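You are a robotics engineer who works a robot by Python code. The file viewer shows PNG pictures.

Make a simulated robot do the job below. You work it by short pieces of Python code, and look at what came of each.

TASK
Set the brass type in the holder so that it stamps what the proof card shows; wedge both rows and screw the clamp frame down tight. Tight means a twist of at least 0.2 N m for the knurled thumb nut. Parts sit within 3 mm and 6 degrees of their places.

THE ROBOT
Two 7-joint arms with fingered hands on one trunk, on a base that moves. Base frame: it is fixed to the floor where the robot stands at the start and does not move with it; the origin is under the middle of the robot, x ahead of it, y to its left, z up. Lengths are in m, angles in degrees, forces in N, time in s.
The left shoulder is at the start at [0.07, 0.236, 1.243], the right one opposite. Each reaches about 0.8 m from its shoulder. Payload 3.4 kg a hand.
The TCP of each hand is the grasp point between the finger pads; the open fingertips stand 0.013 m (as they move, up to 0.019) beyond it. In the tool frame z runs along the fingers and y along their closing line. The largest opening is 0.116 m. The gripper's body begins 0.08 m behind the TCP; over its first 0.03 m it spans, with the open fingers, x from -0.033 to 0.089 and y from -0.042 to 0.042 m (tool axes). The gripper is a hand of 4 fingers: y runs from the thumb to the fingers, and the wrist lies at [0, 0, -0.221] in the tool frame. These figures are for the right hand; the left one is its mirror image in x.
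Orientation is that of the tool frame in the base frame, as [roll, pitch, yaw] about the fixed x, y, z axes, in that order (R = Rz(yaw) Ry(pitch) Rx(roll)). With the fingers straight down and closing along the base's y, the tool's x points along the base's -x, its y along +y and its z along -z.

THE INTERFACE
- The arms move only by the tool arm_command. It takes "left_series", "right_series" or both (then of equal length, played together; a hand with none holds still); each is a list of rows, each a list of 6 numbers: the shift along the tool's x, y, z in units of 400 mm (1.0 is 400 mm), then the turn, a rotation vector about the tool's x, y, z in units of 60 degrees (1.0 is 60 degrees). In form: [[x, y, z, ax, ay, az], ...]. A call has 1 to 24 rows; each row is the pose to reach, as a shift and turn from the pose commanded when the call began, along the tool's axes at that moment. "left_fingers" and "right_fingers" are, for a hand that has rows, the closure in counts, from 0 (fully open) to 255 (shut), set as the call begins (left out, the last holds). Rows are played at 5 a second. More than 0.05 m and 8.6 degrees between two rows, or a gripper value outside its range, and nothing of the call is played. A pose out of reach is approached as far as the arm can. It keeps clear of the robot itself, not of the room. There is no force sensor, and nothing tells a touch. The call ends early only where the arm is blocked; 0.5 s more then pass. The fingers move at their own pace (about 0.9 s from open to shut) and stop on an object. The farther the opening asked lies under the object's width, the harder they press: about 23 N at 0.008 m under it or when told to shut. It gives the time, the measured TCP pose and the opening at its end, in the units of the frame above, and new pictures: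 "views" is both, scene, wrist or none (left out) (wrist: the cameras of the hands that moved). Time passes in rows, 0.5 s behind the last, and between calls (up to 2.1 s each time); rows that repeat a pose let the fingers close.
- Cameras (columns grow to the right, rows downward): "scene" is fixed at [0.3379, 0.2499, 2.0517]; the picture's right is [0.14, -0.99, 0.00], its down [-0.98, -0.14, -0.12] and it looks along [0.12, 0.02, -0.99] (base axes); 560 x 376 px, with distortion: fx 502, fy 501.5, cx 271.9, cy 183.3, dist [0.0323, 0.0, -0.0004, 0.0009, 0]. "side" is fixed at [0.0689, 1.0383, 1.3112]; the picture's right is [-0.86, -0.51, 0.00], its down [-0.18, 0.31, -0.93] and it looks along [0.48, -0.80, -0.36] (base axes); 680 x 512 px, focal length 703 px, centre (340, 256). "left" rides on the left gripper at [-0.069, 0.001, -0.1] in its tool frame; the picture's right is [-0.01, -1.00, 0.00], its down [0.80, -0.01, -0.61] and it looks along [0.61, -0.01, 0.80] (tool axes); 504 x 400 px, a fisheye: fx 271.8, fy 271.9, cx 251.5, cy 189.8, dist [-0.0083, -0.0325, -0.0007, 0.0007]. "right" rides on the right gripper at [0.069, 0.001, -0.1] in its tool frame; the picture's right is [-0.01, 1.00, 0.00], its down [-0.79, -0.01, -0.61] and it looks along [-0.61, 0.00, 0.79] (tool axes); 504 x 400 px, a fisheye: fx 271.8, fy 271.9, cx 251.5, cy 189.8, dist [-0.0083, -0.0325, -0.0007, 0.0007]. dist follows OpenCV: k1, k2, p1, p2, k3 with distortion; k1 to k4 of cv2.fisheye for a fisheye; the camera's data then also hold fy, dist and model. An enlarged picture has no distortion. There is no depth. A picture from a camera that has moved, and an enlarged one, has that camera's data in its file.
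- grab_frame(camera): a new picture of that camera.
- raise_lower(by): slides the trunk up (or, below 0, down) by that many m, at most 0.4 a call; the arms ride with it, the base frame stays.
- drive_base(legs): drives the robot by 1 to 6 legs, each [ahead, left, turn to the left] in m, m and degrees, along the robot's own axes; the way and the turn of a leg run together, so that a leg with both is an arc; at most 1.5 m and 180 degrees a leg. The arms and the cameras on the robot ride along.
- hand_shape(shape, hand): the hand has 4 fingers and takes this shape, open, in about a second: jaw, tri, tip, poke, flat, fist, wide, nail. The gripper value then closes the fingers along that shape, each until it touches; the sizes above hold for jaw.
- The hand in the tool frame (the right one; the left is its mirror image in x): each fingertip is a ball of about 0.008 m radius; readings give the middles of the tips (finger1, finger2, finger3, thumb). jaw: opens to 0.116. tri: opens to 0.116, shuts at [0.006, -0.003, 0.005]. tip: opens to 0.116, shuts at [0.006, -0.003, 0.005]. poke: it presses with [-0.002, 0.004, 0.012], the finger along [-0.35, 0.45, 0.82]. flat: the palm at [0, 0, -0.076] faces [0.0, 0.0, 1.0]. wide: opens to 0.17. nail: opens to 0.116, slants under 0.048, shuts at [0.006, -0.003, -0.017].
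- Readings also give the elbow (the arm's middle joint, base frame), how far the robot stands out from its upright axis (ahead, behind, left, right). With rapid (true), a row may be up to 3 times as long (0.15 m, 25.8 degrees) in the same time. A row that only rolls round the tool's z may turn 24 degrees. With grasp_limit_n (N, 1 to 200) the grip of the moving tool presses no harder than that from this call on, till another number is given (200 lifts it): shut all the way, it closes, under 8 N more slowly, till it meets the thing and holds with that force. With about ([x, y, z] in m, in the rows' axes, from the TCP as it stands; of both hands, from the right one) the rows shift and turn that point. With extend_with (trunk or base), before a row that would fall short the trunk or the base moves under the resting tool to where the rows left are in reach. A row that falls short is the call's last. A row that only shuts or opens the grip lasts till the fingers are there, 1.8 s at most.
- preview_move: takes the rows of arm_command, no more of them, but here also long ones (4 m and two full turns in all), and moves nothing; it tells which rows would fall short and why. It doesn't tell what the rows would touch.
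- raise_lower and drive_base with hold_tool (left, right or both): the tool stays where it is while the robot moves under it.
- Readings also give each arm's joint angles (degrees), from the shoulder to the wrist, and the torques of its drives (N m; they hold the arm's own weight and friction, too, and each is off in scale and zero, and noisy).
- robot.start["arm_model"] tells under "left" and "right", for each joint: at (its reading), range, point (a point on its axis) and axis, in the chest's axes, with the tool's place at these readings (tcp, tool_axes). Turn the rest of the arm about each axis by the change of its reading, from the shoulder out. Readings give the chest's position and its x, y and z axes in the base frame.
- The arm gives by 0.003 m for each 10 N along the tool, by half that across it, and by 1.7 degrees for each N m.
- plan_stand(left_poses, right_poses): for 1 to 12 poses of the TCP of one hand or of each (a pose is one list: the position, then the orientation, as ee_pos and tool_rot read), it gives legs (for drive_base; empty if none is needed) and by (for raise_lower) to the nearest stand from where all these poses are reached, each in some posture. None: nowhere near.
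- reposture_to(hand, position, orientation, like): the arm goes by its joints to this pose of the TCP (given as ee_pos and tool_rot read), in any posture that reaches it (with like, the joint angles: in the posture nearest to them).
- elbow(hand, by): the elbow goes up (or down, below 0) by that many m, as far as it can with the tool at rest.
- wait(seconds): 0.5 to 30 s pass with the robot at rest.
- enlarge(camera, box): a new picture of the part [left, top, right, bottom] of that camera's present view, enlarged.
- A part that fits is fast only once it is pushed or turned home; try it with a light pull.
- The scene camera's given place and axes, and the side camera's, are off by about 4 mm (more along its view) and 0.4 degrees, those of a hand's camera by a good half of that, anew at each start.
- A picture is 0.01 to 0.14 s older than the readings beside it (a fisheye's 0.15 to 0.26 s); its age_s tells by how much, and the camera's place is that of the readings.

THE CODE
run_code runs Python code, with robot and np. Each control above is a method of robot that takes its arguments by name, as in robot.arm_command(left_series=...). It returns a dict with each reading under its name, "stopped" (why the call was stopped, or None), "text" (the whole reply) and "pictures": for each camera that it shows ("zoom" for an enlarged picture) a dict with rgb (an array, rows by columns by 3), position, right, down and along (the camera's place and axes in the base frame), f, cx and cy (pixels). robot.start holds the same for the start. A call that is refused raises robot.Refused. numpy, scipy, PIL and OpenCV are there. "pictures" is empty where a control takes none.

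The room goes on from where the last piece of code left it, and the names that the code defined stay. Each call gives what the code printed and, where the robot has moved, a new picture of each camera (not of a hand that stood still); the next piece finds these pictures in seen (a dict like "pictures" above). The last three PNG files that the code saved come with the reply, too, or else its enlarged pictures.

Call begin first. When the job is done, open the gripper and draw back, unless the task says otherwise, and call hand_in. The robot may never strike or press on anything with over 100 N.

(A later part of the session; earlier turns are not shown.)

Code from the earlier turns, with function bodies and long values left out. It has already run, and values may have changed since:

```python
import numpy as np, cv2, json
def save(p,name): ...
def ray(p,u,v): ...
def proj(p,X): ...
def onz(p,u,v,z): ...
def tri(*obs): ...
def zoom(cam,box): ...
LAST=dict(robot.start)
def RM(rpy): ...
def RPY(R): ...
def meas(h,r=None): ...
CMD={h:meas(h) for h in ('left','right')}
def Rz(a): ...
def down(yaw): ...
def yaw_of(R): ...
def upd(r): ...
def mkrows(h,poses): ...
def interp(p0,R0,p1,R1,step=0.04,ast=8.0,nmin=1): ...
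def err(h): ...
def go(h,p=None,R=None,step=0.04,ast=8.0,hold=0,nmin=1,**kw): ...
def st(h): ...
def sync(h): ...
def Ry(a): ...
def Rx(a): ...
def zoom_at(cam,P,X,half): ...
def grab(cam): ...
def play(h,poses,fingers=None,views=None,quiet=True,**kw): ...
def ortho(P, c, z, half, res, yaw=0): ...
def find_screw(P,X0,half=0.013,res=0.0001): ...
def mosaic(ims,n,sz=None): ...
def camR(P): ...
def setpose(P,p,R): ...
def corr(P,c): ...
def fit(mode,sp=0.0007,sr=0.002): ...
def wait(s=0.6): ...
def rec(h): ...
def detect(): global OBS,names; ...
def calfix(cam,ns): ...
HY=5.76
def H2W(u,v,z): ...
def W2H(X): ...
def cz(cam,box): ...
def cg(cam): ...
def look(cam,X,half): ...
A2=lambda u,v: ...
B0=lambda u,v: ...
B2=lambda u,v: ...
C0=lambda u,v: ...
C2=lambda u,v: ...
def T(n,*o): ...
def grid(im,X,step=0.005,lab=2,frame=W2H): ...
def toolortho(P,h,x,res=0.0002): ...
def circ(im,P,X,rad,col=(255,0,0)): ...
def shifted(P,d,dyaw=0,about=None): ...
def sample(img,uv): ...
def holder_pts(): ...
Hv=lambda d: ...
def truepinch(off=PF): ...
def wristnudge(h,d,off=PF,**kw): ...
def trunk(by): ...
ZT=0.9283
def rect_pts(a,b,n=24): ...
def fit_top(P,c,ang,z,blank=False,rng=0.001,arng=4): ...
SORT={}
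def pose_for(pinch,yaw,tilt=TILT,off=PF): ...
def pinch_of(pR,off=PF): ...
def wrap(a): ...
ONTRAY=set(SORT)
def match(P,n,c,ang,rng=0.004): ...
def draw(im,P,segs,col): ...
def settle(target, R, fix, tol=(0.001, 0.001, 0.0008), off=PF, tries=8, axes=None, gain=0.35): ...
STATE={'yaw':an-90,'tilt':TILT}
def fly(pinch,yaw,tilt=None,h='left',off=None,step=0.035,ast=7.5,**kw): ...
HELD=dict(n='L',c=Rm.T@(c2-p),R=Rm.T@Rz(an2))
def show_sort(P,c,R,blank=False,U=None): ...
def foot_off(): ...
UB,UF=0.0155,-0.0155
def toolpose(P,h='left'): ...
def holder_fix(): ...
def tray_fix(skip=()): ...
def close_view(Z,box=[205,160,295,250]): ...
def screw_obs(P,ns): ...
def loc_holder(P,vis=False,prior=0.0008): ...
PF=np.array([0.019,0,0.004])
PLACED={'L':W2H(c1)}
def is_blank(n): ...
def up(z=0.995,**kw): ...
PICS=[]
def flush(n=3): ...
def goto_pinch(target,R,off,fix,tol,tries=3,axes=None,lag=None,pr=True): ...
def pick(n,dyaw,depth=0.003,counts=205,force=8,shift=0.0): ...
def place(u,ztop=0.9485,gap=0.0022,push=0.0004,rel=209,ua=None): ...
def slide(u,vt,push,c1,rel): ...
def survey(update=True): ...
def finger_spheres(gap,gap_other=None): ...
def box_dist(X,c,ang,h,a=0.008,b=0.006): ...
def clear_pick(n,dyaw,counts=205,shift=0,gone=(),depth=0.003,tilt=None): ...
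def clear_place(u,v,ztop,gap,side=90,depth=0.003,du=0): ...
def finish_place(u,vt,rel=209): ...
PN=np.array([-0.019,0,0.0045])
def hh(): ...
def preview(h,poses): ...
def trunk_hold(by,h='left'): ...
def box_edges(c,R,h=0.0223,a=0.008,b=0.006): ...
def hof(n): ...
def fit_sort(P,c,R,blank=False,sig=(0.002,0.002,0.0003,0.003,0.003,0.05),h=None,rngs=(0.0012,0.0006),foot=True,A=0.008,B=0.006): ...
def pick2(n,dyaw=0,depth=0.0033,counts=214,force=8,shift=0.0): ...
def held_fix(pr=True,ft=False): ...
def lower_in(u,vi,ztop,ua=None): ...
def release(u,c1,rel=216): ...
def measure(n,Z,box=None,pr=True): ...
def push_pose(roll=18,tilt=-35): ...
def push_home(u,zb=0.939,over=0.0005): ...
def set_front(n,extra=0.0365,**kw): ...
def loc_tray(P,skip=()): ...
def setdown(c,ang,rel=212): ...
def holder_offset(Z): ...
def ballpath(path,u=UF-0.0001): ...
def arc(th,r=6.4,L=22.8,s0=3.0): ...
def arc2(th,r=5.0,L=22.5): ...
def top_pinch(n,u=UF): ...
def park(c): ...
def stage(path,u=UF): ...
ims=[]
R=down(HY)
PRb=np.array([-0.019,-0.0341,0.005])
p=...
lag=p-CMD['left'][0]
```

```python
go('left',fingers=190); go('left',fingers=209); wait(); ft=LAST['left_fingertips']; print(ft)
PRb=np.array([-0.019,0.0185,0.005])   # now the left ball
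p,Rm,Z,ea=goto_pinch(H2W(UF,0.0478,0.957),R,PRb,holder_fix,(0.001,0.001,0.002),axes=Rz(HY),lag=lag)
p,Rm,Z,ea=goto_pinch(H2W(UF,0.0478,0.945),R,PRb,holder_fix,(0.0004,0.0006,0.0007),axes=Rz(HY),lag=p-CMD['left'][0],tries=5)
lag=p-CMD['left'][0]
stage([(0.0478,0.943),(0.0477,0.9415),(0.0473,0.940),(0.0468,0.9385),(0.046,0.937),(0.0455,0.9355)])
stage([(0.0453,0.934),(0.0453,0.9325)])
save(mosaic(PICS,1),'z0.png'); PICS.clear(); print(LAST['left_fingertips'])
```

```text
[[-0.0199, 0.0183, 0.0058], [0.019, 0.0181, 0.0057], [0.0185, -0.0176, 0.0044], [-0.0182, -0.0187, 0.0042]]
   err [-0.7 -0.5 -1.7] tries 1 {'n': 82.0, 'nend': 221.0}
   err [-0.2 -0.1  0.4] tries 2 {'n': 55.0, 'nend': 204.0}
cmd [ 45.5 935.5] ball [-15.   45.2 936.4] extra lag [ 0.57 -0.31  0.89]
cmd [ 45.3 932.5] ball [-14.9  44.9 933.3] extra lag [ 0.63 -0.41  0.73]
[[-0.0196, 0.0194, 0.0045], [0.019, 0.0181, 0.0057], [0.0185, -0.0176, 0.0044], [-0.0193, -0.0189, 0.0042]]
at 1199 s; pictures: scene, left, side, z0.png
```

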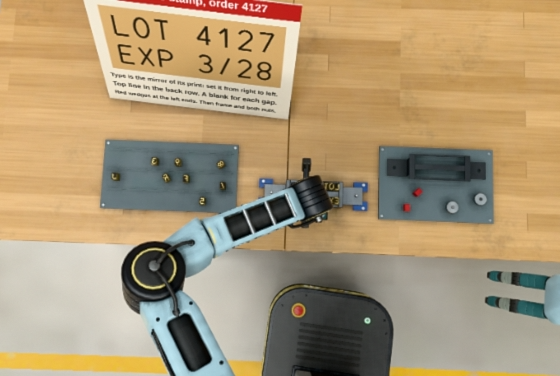

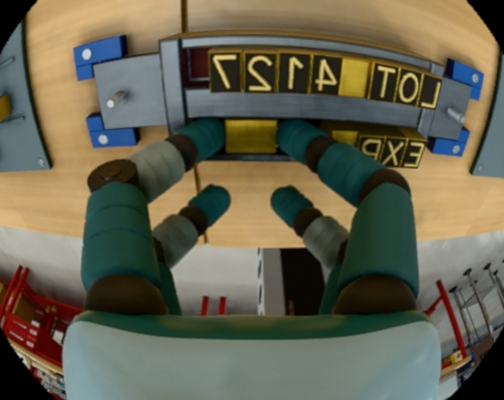

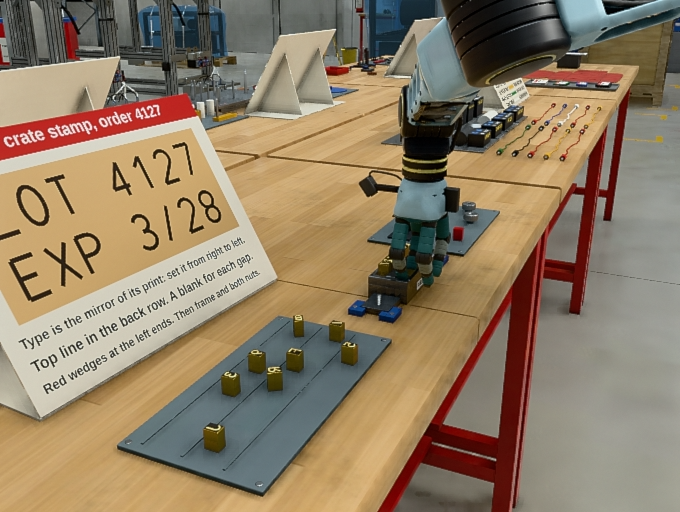

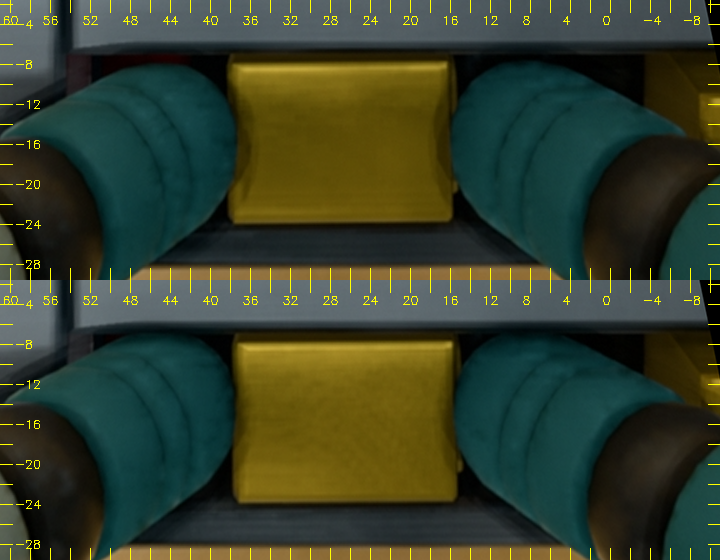

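```python
go('left',CMD['left'][0]+Rz(HY)@[-0.0003,0,-0.0007]); go('left',fingers=255,grasp_limit_n=8); wait(); print(LAST['left_fingertips'])
i1=zoom('left',[200,90,300,190])['rgb']
go('left',CMD['left'][0]+[0,0,0.008],step=0.002); go('left',CMD['left'][0]+[0,0,0.022],step=0.004); wait(); i2=zoom('left',[200,90,300,190])['rgb']; ft=LAST['left_fingertips']; print(ft)
ims=[i1,i2]
if ft[0][1]-ft[3][1]>0.03:
    STATE.update(yaw=HY,tilt=0); go('left',CMD['left'][0]+[0,0,0.012],step=0.006)
    fly(H2W(-0.032,0.335,0.975),HY-73,0,off=PN,step=0.02,ast=5); st('left')
    fly(H2W(-0.032,0.335,0.935),HY-73,0,off=PN,step=0.012); R=CMD['left'][1]
    p,Rm,Z,ea=goto_pinch(H2W(-0.032,0.335,0.923),R,PN,tray_fix,(0.003,0.003,0.003),axes=Rz(HY))
    p,Rm,Z,ea=goto_pinch(H2W(-0.032,0.335,0.9172),R,PN,tray_fix,(0.002,0.002,0.0007),axes=Rz(HY),lag=p-CMD['left'][0],tries=2)
    go('left',fingers=255,grasp_limit_n=2,hold=1); go('left',fingers=195); wait(); go('left',CMD['left'][0]+[0,0,0.03],step=0.008)
    p,Rm,Z,info=tray_fix(); b=close_view(Z,[180,50,320,190]); st('left')
    o,X=ortho(b,H2W(-0.032,0.335,0),0.9178,0.0252,0.0001,HY); ims.append(grid(o,X,0.002,2))
save(np.hstack(ims),'z0.png')
```

```text
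[[-0.0187, 0.0178, 0.0058], [0.0198, 0.0046, 0.0048], [0.0194, -0.0084, 0.0046], [-0.0193, -0.0189, 0.0042]]
[[-0.0191, 0.0166, 0.0039], [0.0198, 0.0046, 0.0048], [0.0194, -0.0084, 0.0046], [-0.019, -0.0181, 0.0042]]
left t 1209.7 pos [0.4033 0.517  0.9808] yaw -66.9 err [2.1 0.5 1.3] [ 0.2 -0.   0.3] gap 0.0 J [73.6, 84.2, -98.2, 87.7, -91.0, 65.3, -152.9]
   err [1.1 0.5 2.3] tries 1 {'n': 1, 'res': 0.07}
   err [ 0.5  0.1 -1.1] tries 2 {'n': 1, 'res': 0.08}
left t 1218.7 pos [0.4016 0.5146 0.9512] yaw -67.5 err [ 1.9 -0.4  1.1] [ 0.1  0.  -0.3] gap 0.0268 J [69.4, 81.5, -98.6, 84.9, -90.8, 60.8, -153.4]
at 1219 s; pictures: scene, left, side, z0.png
```

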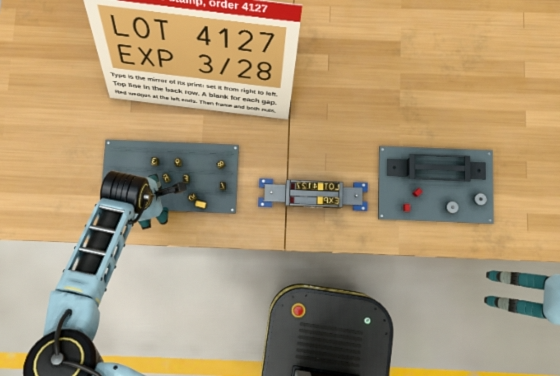

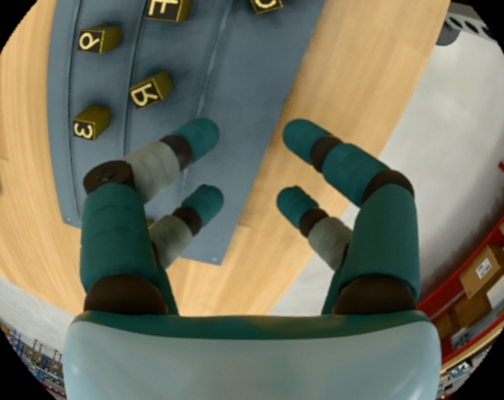

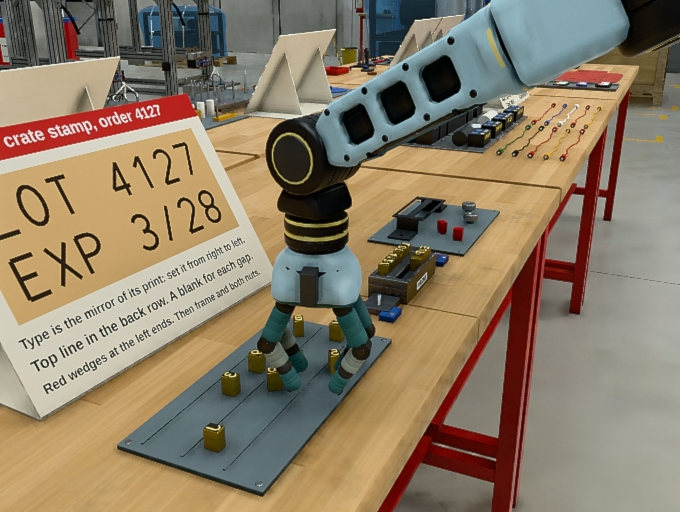

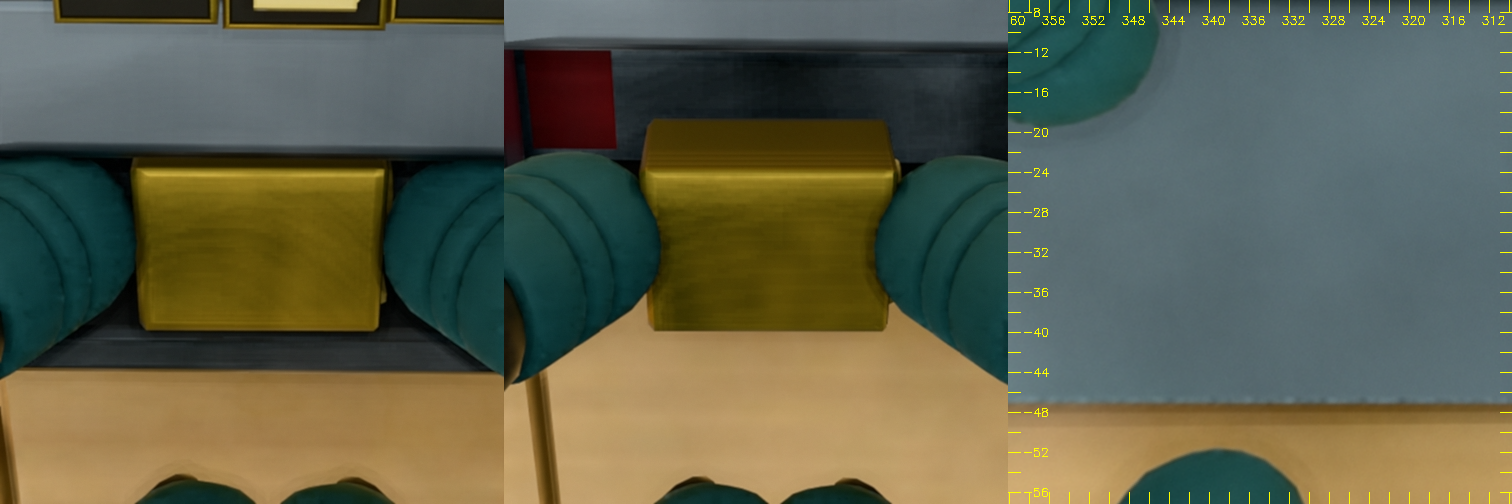

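```python
up(1.0); fly(H2W(-0.14,0.12,1.03),HY,0)
save(survey(update=False),'z0.png'); save(look('side',H2W(-0.02,0.26,0.915),40),'z1.png')
```

```text
moved/unseen: [('/', array([-1.3,  0.1]), 0, 0.99), ('5', array([-2.54, -4.99]), 8, 0.19)]
at 1223 s; pictures: scene, left, side, z0.png, z1.png
```

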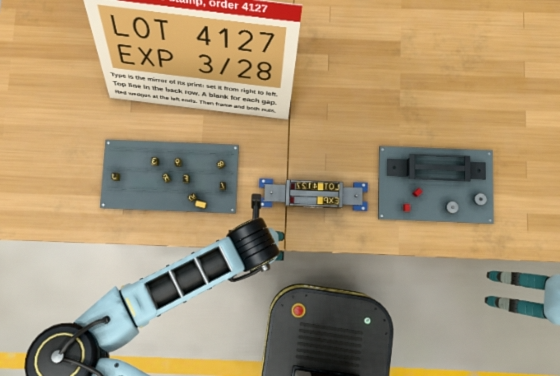

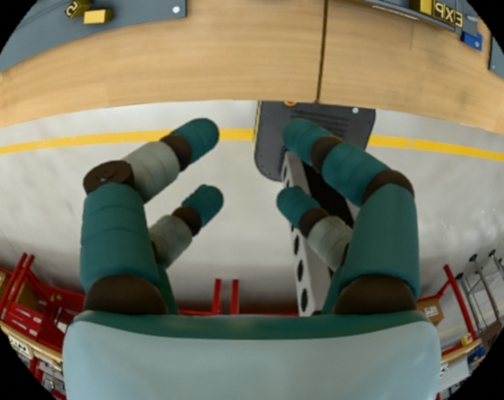

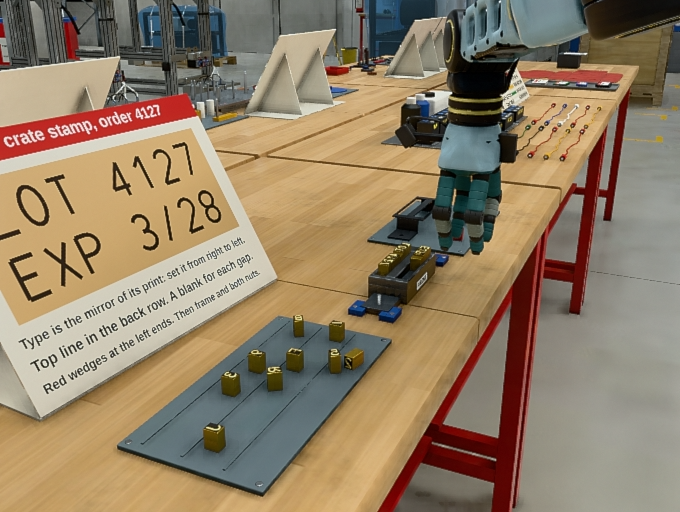

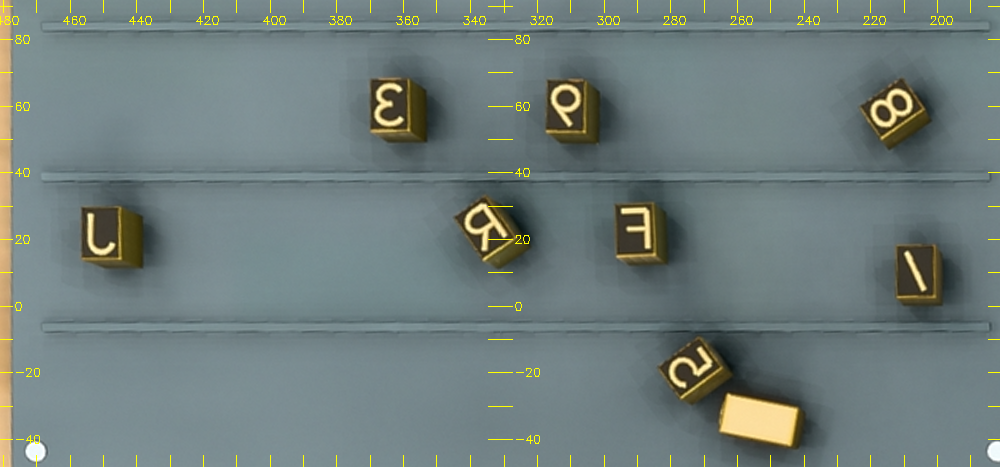

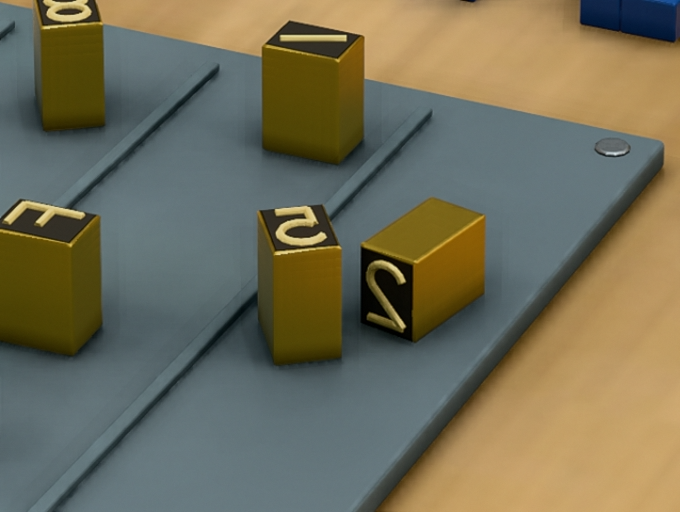

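```python
S2=cz('scene',[165,160,235,215])
c=H2W(-0.0185,0.274,ZT); best=max(((match(S2,'5',c,HY+da,rng=0.004),da) for da in range(-70,-30,2)),key=lambda t:t[0][1]); print(W2H(best[0][0])*1000,best[0][1],best[1]); SORT['5']=[best[0][0],HY+best[1]]
_=survey()
o,X=ortho(S2,H2W(-0.033,0.253,0),0.9218,0.02,0.0001,HY); save(grid(o,X,0.002,2),'z1.png')
print(clear_pick('5',90))
try:
    pick2('5',90,counts=205); setdown(H2W(0.060,0.262,0),HY,rel=207)
finally: flush()
```

```text
[-18.2352 274.316  928.3   ] 0.9879726767539978 -54
moved/unseen: [('/', array([-1.3,  0.1]), 0, 0.99)]
[(7.6, 'F'), (23.9, 'R')]
pick 5 yaw 41.8 [(7.4, 'F'), (23.8, 'R')]
   seen [-0.34 -0.01 -0.08] dang -0.0 ncc 0.96 68 3 lag [ 0.79  1.03 -0.02]
   err [ 0.4  0.2 -0.3] tries 3 {'n': 4, 'res': 0.16}
   gripped n 42 [-0.18 -0.15 -0.05] [ 0.6 -0.  -0.2] ncc 0.94 tips mid 0.6 c [17.5  0.7  0.1]
   lifted n 46 [-0.02 -0.17 -0.68] [-0.7 -0.   0. ]
   err [2.5 0.4 0.7] tries 1 {'n': 4, 'res': 0.3}
   err [-0.4 -0.3  0.5] tries 1 {'n': 4, 'res': 0.31}
at 1246 s; pictures: scene, left, side, z1.png, z0.png
```

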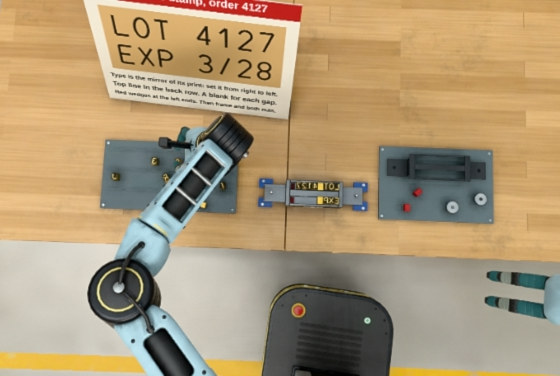

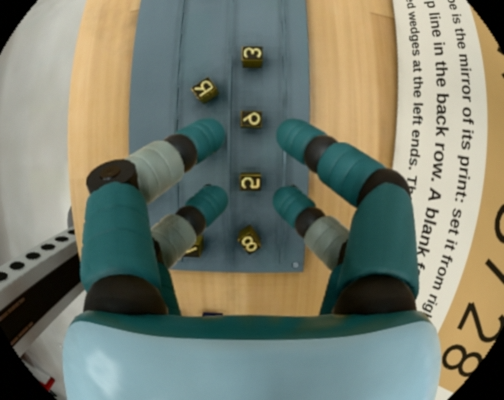

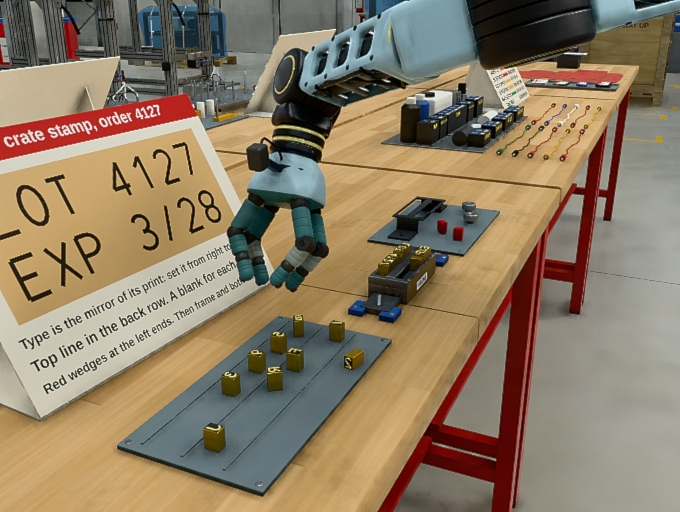

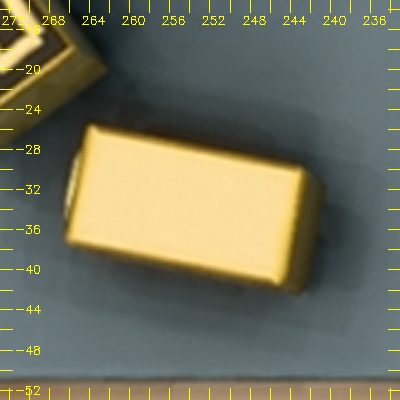

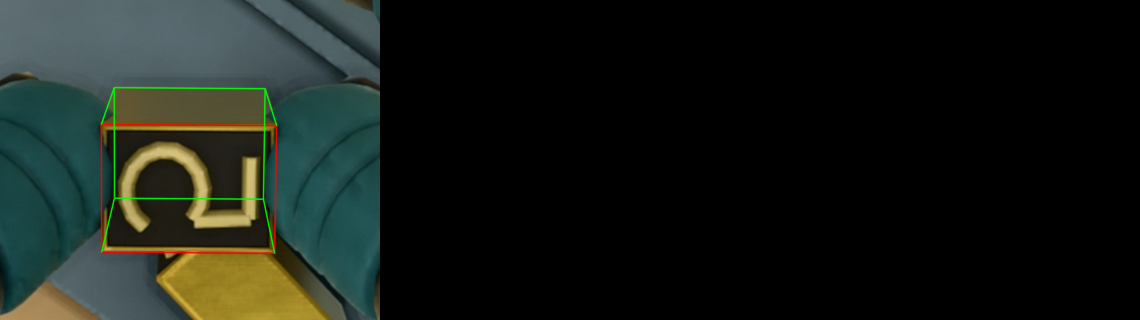

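```python
c=H2W(-0.03365,0.2547,0.9176)
fly(np.r_[c[:2],0.98],HY+79,-15,fingers=208); fly(np.r_[c[:2],0.94],HY+79,-15,step=0.015); R=CMD['left'][1]
p,Rm,Z,ea=goto_pinch(c+[0,0,0.012],R,PF,tray_fix,(0.001,0.001,0.002),axes=Rz(HY))
p,Rm,Z,ea=goto_pinch(c,R,PF,tray_fix,(0.001,0.001,0.0006),axes=Rz(HY),lag=p-CMD['left'][0])
i0=zoom('left',[195,150,305,260])['rgb']
go('left',fingers=255,grasp_limit_n=10); wait(); print(LAST['left_fingertips'])
go('left',CMD['left'][0]+[0,0,0.022],step=0.005); wait(); i1=zoom('left',[195,150,305,260])['rgb']; ims=[i0,i1]
ft=LAST['left_fingertips']
if ft[1][1]-ft[2][1]>0.02:
    c2=H2W(-0.034,0.335,0.9176)
    fly(np.r_[c[:2],0.955],HY+79,step=0.008)
    fly(np.r_[c2[:2],0.955],HY+180,step=0.015,ast=5); R=CMD['left'][1]; st('left')
    p,Rm,Z,ea=goto_pinch(c2+[0,0,0.008],R,PF,tray_fix,(0.003,0.003,0.003),axes=Rz(HY))
    p,Rm,Z,ea=goto_pinch(c2,R,PF,tray_fix,(0.002,0.002,0.0007),axes=Rz(HY),lag=p-CMD['left'][0],tries=2)
    go('left',fingers=255,grasp_limit_n=2,hold=1); go('left',fingers=208); wait(); go('left',CMD['left'][0]+[0,0,0.03],step=0.008)
    p,Rm,Z,info=tray_fix(); b=close_view(Z,[180,100,320,240])
    o,X=ortho(b,c2,0.9218,0.0252,0.0001,HY); ims.append(grid(o,X,0.002,2))
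save(np.hstack(ims),'z0.png')
```

```text
err [0.4 0.4 0.8] tries 2 {'n': 2, 'res': 0.11}
   err [-0.2 -0.3  0. ] tries 2 {'n': 2, 'res': 0.06}
[[-0.018, 0.007, 0.0039], [0.0198, 0.0108, 0.0041], [0.0176, -0.0119, 0.0037], [-0.0189, -0.0037, 0.0043]]
left t 1263.6 pos [0.3901 0.4966 0.9638] yaw -174.4 err [ 0.8 -0.4  0. ] [-0.2  0.1 -0.2] gap 0.0012 J [61.3, 73.0, -84.5, 76.2, -90.5, 81.5, 98.3]
   err [ 1.8  0.  -0.7] tries 1 {'n': 1, 'res': 0.06}
   err [0.  0.8 1. ] tries 2 {'n': 1, 'res': 0.03}
at 1272 s; pictures: scene, left, side, z0.png
```

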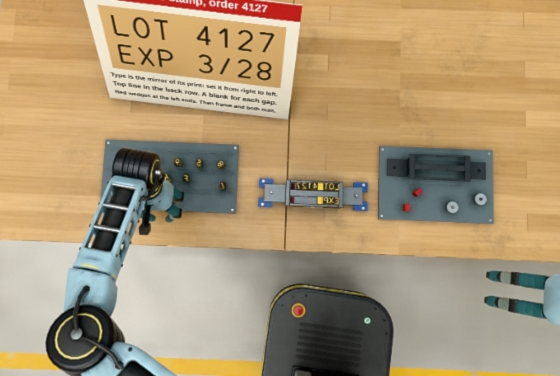

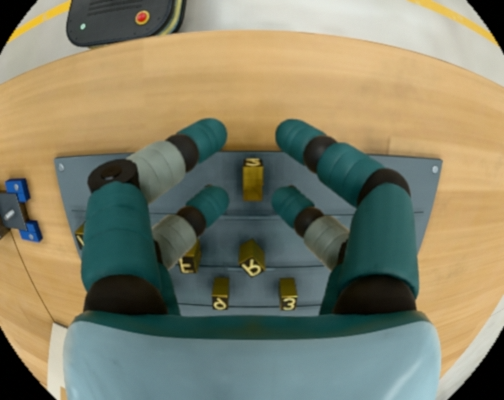

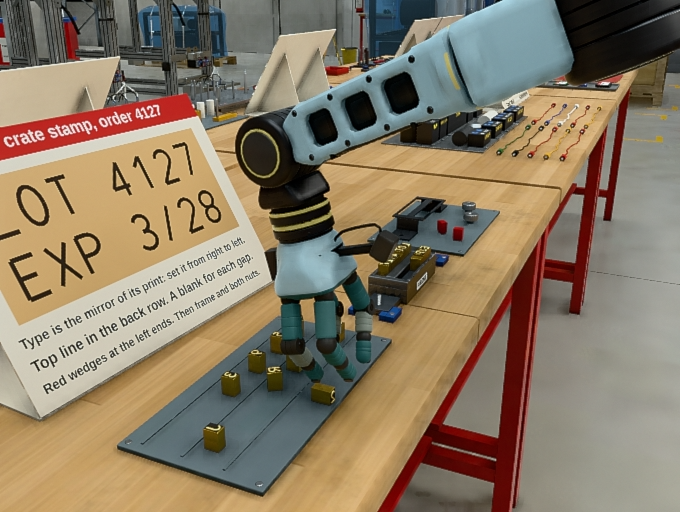

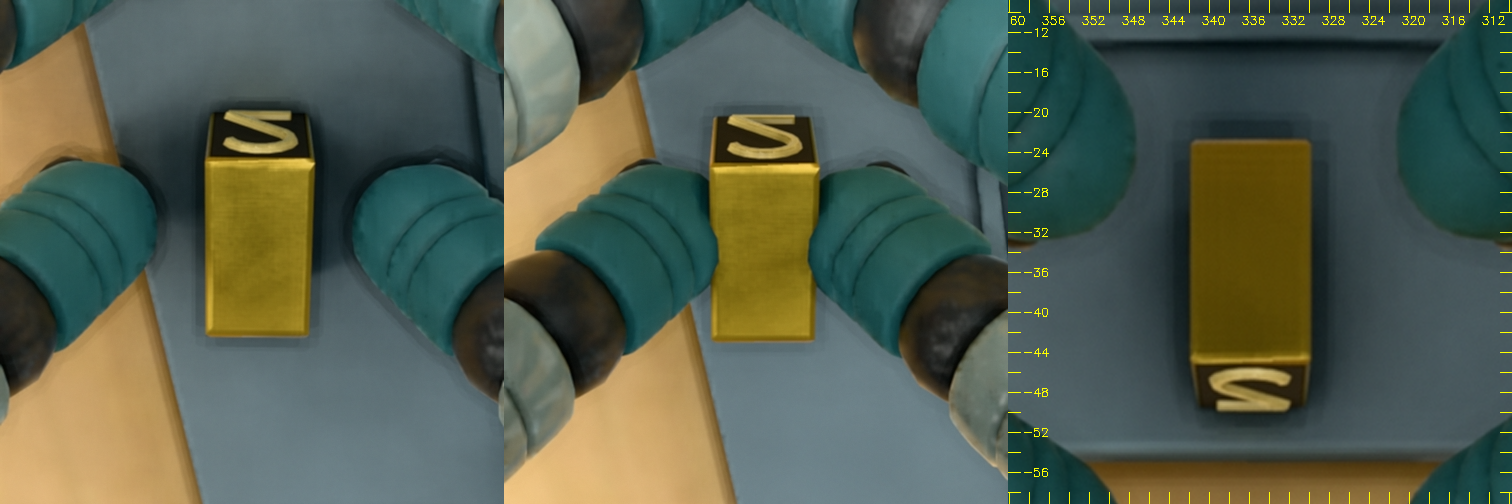

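```python
import inspect
names=['go','play','fly','pose_for','down','sync','st','wait','up','trunk','trunk_hold','preview','goto_pinch','toolpose','holder_fix','tray_fix','holder_offset']
names=['measure','survey','clear_pick','pick2','foot_off','held_yaw','held_fix','lower_in','release','push_home','set_front']
names=['place','slide','finish_place','setdown','top_pinch','park','zoom','cz','cg','look','close_view','ortho','grid','proj','tri','onz','save','mosaic','flush','match','fit_sort','show_sort']
save(grab('left'),'z0.png'); save(zoom('scene',[90,60,400,290]),'z1.png'); save(grab('side'),'z2.png')
print({k:(W2H(v[0])*1000).round(1).tolist()+[round(v[1]-HY,1)] for k,v in SORT.items() if k in ONTRAY})
print({k:(v*1000).round(1).tolist() for k,v in PLACED.items()})
```

```text
{'9': [60.4, 311.8, 928.3, np.float64(-1.8)], '8': [59.7, 213.9, 928.3, np.float64(123.9)], 'J': [22.1, 451.2, 928.3, np.float64(0.7)], '/': [10.8, 206.7, 928.3, 0.0], 'R': [24.0, 335.9, 928.3, np.float64(35.6)], 'F': [23.3, 290.8, 928.3, np.float64(3.2)], '3': [61.0, 364.3, 928.3, 0.0], '5': [59.7, 261.7, 928.3, 0.0]}
{'L': [15.7, -48.2, 945.1], 'O': [15.9, -36.3, 944.8], 'T': [16.1, -24.9, 944.8], 'b2': [15.3, -12.2, 943.0], '4': [16.0, -0.2, 944.8], '1': [15.6, 11.5, 944.8], '2a': [15.4, 23.7, 944.8], '7': [15.7, 36.1, 944.8], 'E': [-15.4, -49.0, 944.8], 'X': [-15.5, -37.1, 944.8], 'P': [-15.7, -25.0, 944.8], 'b1': [-15.6, -12.8, 942.8]}
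at 1272 s; pictures: z0.png, z1.png, z2.png
```

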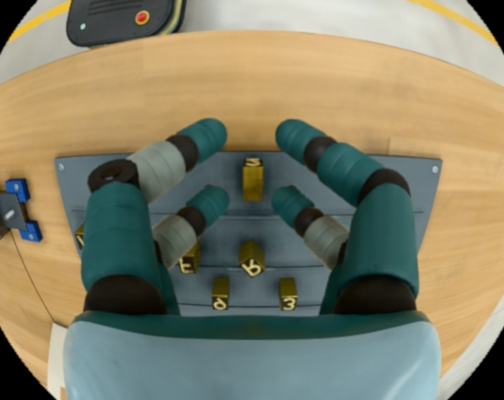

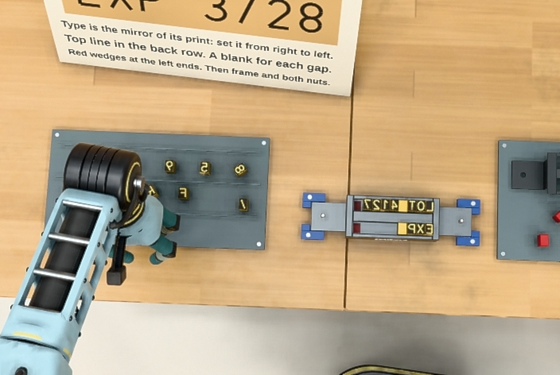

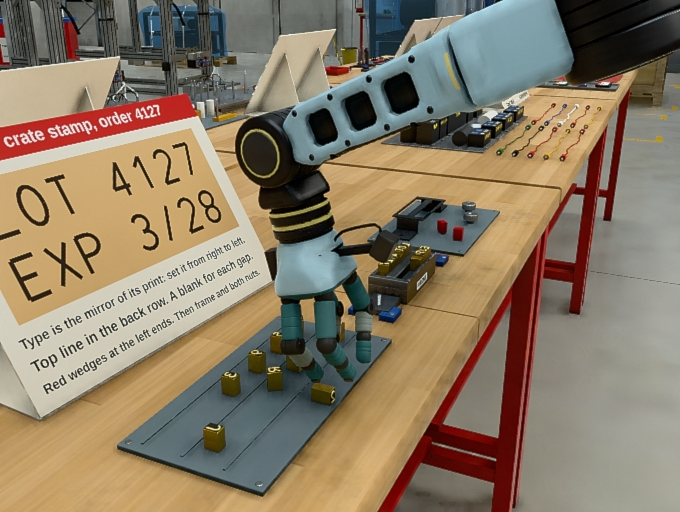

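```python
up(1.0)
P2=H2W(-0.0405,0.3363,1.01)
fly(P2,HY+90,-20); fly(P2,HY,-25,fingers=210); st('left')
trunk_hold(-0.09)
fly(P2,HY,-74); st('left'); print(LAST['chest position'])
wait(0.5); save(grab('left'),'z0.png'); save(grab('side'),'z1.png')
```

```text
left t 1279.0 pos [0.4155 0.5007 1.0248] yaw 5.6 err [ 0.1 -0.3  3.1] [ 0.2 -0.1 -0.2] gap 0.0193 J [61.0, 101.6, -87.1, 110.8, -104.7, 40.3, -67.3]
None (array([ 0.1008, -0.3507,  3.045 ]), array([ 0.02 , -0.199, -0.06 ])) [0.0021, 0.0005, 1.2563] [66.8, 107.5, -77.1, 115.5, -95.5, 54.4, -72.5] [0.0193, 0.5072, 1.285]
left t 1283.2 pos [0.4016 0.4998 1.0328] yaw 5.8 err [0.3 0.3 3.4] [0. 0. 0.] gap 0.0193 J [109.9, 138.1, -132.0, 125.6, -154.4, 3.4, -54.2]
[0.0008, -0.0002, 1.2579]
at 1284 s; pictures: scene, right, left, side, z0.png, z1.png
```

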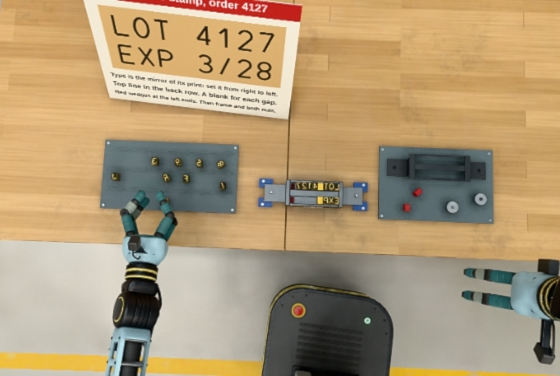

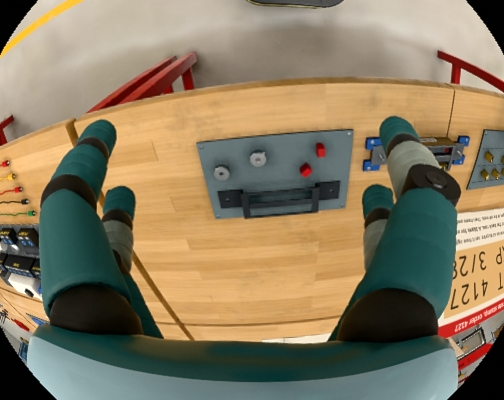

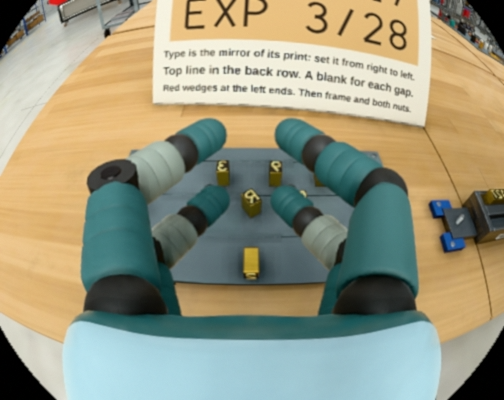

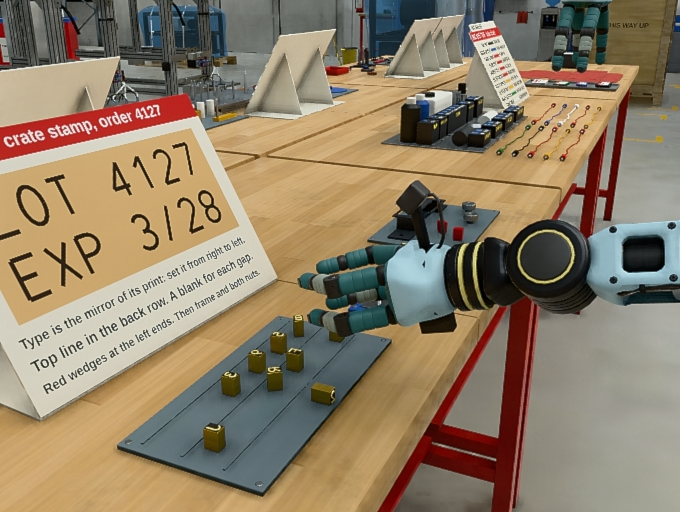

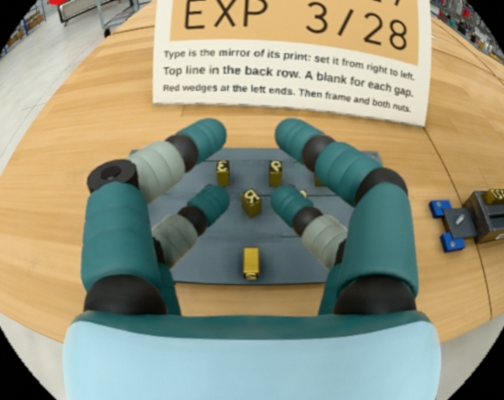

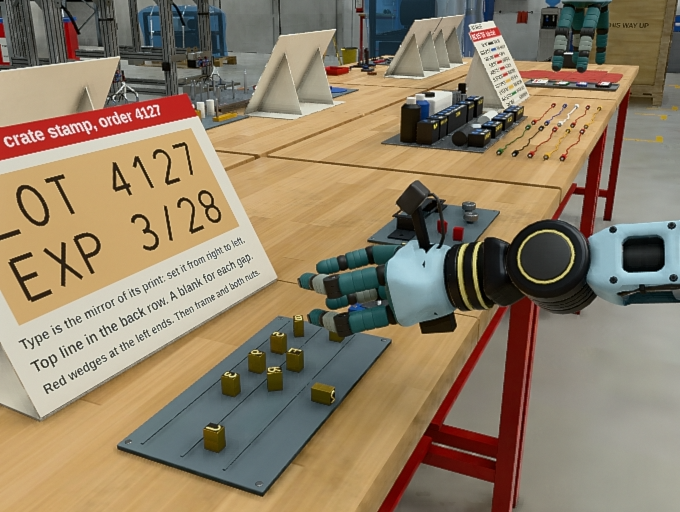

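```python
trunk(-0.075); st('left')
p,Rm,Z,info=tray_fix(); print(info,(W2H(p+Rm@PF)*1000).round(1),RPY(Rz(-HY)@Rm))
b=close_view(Z,[205,160,295,250]); im=b['rgb'].copy()
# lying box: top centre at the face end, sort z axis = -u, sort x (glyph up) = +Z
RL=Rz(HY)@np.array([[0,0,-1],[0,1,0],[1,0,0.]]); print(np.linalg.det(RL))
cL=H2W(-0.045,0.3363,0.9138)
save(show_sort(b,cL,RL),'z0.png'); save(look('side',cL,0.06),'z1.png')
```

```text
left t 1285.3 pos [0.4016 0.5    0.9556] yaw 5.7 err [0.3 0.5 1.2] [ 0.   0.  -0.1] gap 0.0193 J [110.2, 138.4, -131.7, 125.7, -145.8, 3.7, -63.0]
{'n': 6, 'res': 1.1} [-39.5 337.3 937. ] [179.9852  74.0455 179.8053]
0.9999999999999999
Traceback (most recent call last):
  File "code89", line 7, in <module>
    save(show_sort(b,cL,RL),'z0.png'); save(look('side',cL,0.06),'z1.png')
                                            ~~~~^^^^^^^^^^^^^^^^
  File "code13", line 32, in look
    P=cg(cam); z=zoom_at(cam,P,X,half); return corr(z,CAL[cam]) if z is not None else None
                 ~~~~~~~^^^^^^^^^^^^^^
  File "code8", line 12, in zoom_at
    return zoom(cam,box)
  File "code3", line 43, in zoom
    return robot.enlarge(camera=cam,box=[int(b) for b in box])['pictures']['zoom']
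           ~~~~~~~~~~~~~^^^^^^^^^^^^^^^^^^^^^^^^^^^^^^^^^^^^^^
Refused: the box must be [left, top, right, bottom]
at 1286 s; pictures: scene, right, left, side, z0.png
```

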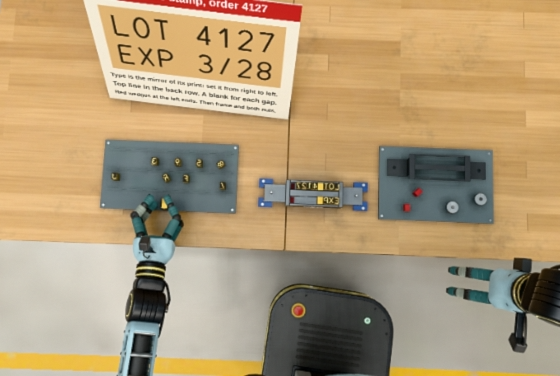

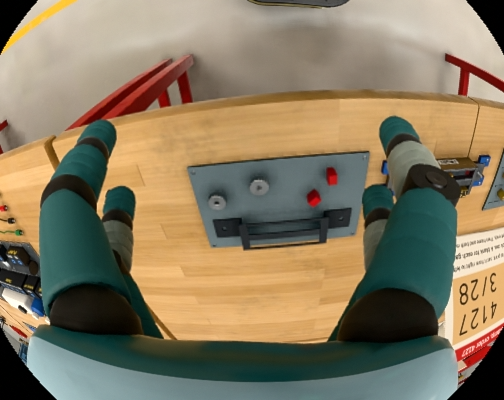

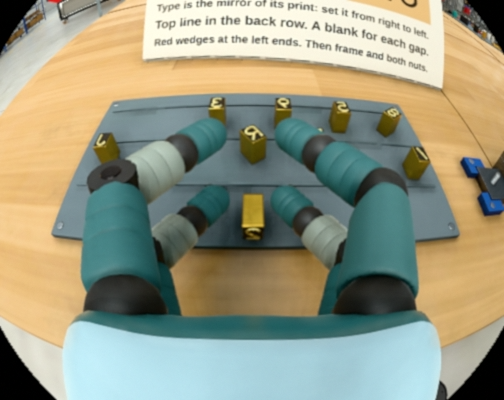

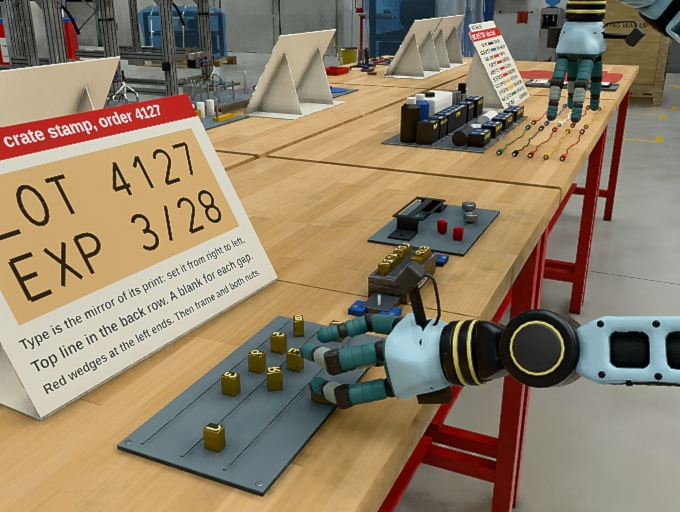

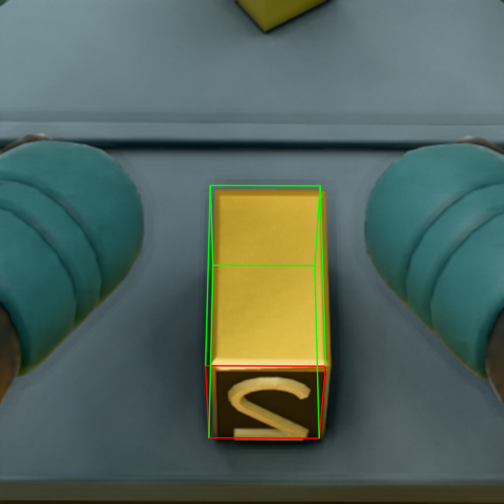

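```python
R=CMD['left'][1]; cL=H2W(-0.045,0.336,0.9138)
p,Rm,Z,ea=goto_pinch(H2W(-0.0405,0.336,0.925),R,PF,tray_fix,(0.001,0.0008,0.002),axes=Rz(HY),lag=p-CMD['left'][0],tries=3)
p,Rm,Z,ea=goto_pinch(H2W(-0.0405,0.336,0.9158),R,PF,tray_fix,(0.0008,0.0008,0.0007),axes=Rz(HY),lag=p-CMD['left'][0],tries=4)
PICS.append(show_sort(close_view(Z),cL,RL))
go('left',fingers=255,grasp_limit_n=10,hold=1)
p,Rm,Z,info=tray_fix(); print(LAST['left_fingertips'],(W2H(p+Rm@PF)*1000).round(1))
PICS.append(show_sort(close_view(Z),cL,RL))
HELD.update(n='2b',c=Rm.T@(cL-p),R=Rm.T@RL)
go('left',CMD['left'][0]+[0,0,0.008],step=0.002); wait(0.5)
b=cz('left',[205,160,295,250]); p,Rm=toolpose(b); PICS.append(show_sort(b,p+Rm@HELD['c'],Rm@HELD['R']))
flush(3)
```

```text
err [ 0.   0.1 -0. ] tries 2 {'n': 5, 'res': 0.88}
   err [-0.  -0.2 -0.3] tries 1 {'n': 3, 'res': 0.09}
[[-0.0191, 0.0057, 0.0038], [0.0195, 0.0108, 0.005], [0.0193, -0.0109, 0.0055], [-0.0196, -0.0059, 0.0041]] [-40.5 335.9 915.5]
at 1293 s; pictures: scene, left, side, z0.png
```

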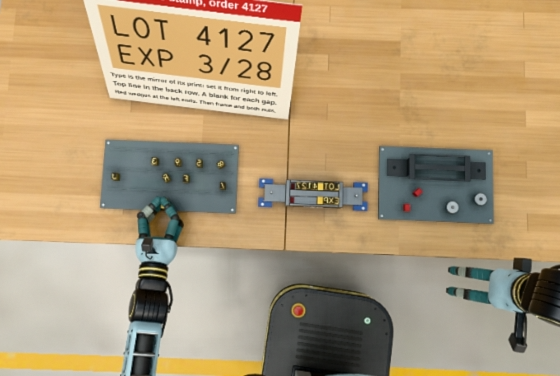

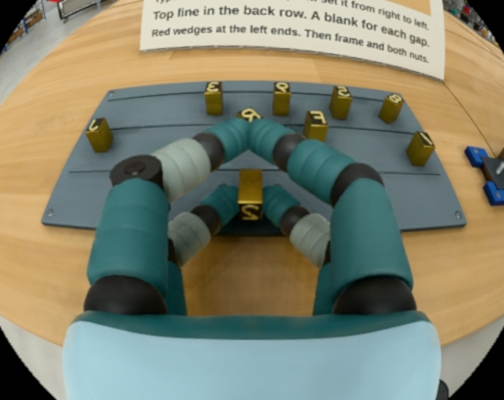

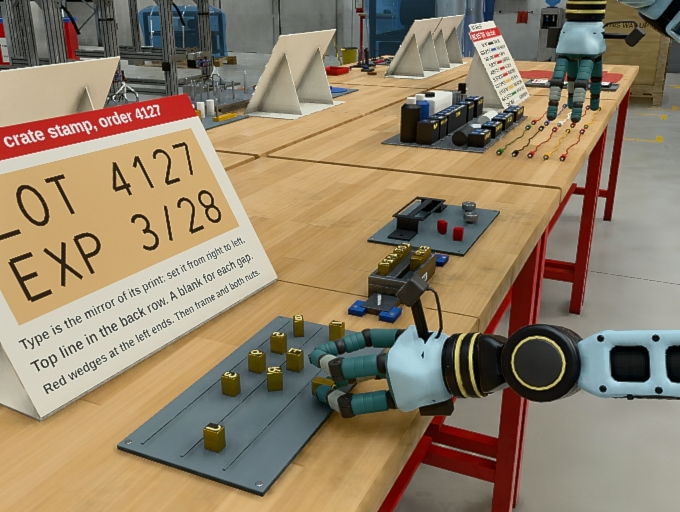

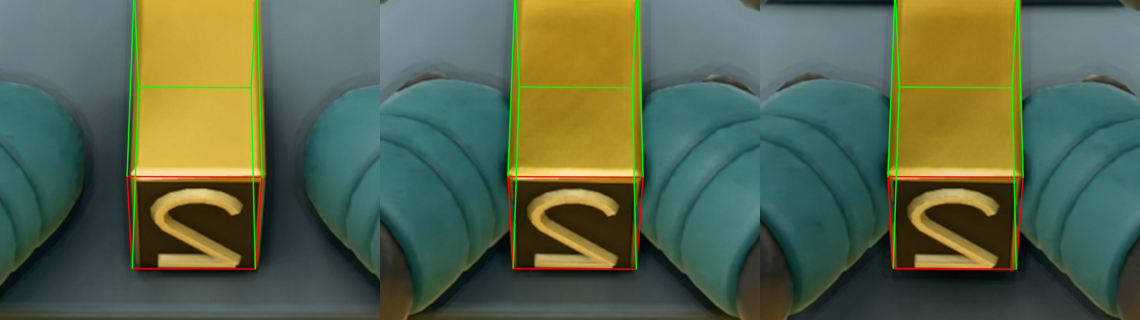

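```python
def inhand(box=[205,160,295,250]):
    wait(0.5); b=cz('left',box); p,Rm=toolpose(b); PICS.append(show_sort(b,p+Rm@HELD['c'],Rm@HELD['R'])); return p,Rm,b
trunk(0.045); q=pinch_of(CMD['left']); fly(q,HY,-45,ast=6); inhand()
trunk(0.06); q=pinch_of(CMD['left']); fly(np.r_[H2W(-0.036,0.385,0)[:2],q[2]-0.02],HY,-15,ast=6); st('left')
fly(np.r_[H2W(-0.036,0.385,0)[:2],0.985],HY,10.5,ast=6); st('left'); p,Rm,b=inhand()
print(RPY(Rz(-HY)@Rm@HELD['R']),LAST['chest position'])
flush(3)
```

```text
left t 1299.0 pos [0.4162 0.5499 1.0172] yaw 5.7 err [-0.6 -0.1  3.1] [-0.2  0.1 -0. ] gap 0.0 J [86.8, 98.3, -96.1, 97.6, -92.2, 65.6, -84.6]
left t 1300.6 pos [0.4202 0.5509 0.9881] yaw 5.6 err [1.3 0.7 2.6] [-0.1 -0.1 -0.1] gap 0.0 J [83.7, 75.5, -96.4, 69.7, -87.1, 87.9, -90.4]
[ 0.1685 -5.6412 -0.0249] [0.0037, 0.0025, 1.2853]
at 1301 s; pictures: scene, right, left, side, z0.png
```

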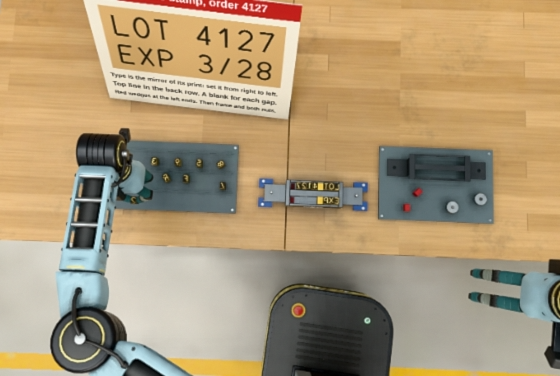

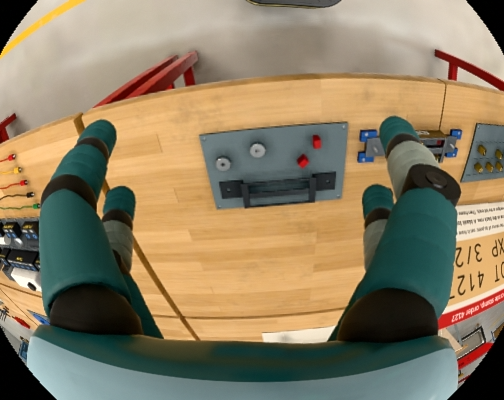

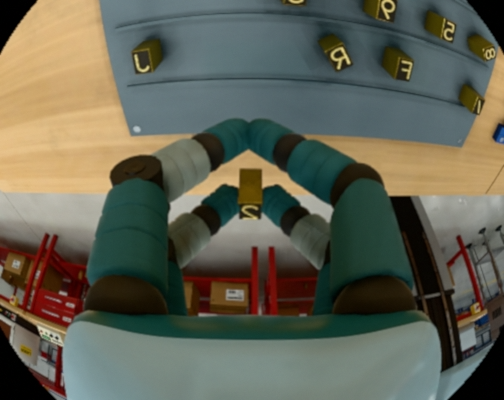

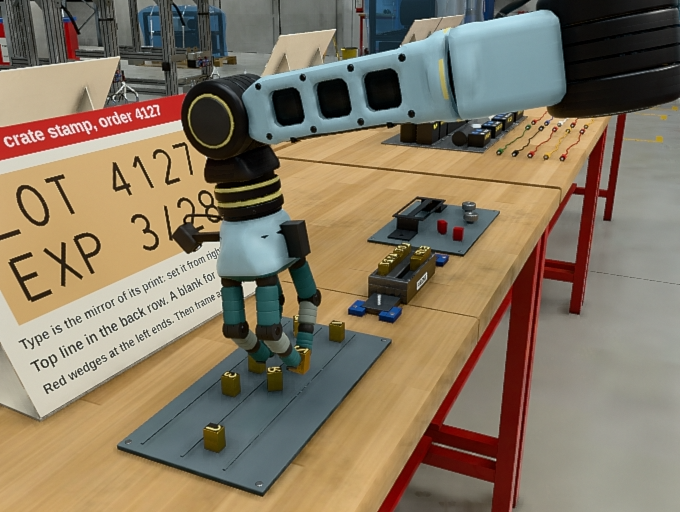

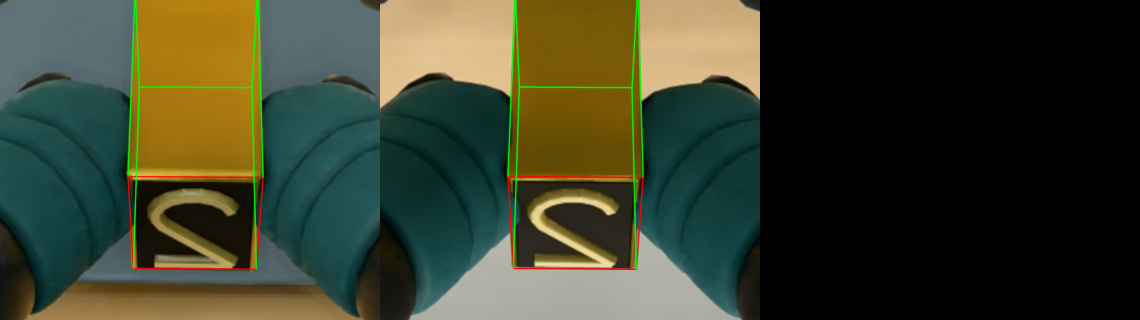

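```python
R=CMD['left'][1]; off=foot_off()
fly(np.r_[H2W(-0.036,0.380,0)[:2],0.955],HY,10.5,step=0.01); st('left')
p,Rm,Z,ea=goto_pinch(H2W(-0.035,0.380,0.914),R,off,tray_fix,(0.003,0.003,0.003))
PICS.append(Z['rgb'])
p,Rm,Z,ea=goto_pinch(H2W(-0.035,0.380,0.9064),R,off,tray_fix,(0.003,0.003,0.0006),lag=p-CMD['left'][0],tries=3)
st('left'); PICS.append(show_sort(close_view(Z),p+Rm@HELD['c'],Rm@HELD['R'])); print((W2H(p+Rm@HELD['c'])*1000).round(1),(W2H(p+Rm@PN)*1000).round(1))
flush(3)
```

```text
left t 1302.4 pos [0.4193 0.5461 0.9572] yaw 5.6 err [-0.1  0.8  1.7] [ 0.  -0.2 -0.2] gap 0.0 J [80.5, 73.9, -98.9, 68.6, -85.9, 82.4, -90.1]
   err [1.3 1.6 2.9] tries 1 {'n': 1, 'res': 0.03}
   err [-0.4 -1.2 -0.2] tries 1 {'n': 2, 'res': 0.04}
left t 1305.3 pos [0.4202 0.5445 0.9244] yaw 5.6 err [1.1 0.8 2.4] [ 0.  -0.3 -0.2] gap 0.0 J [76.3, 71.3, -99.6, 65.6, -84.7, 77.8, -90.7]
[-37.6 378.8 928.6] [  1.7 378.7 916.9]
at 1305 s; pictures: scene, left, side, z0.png
```

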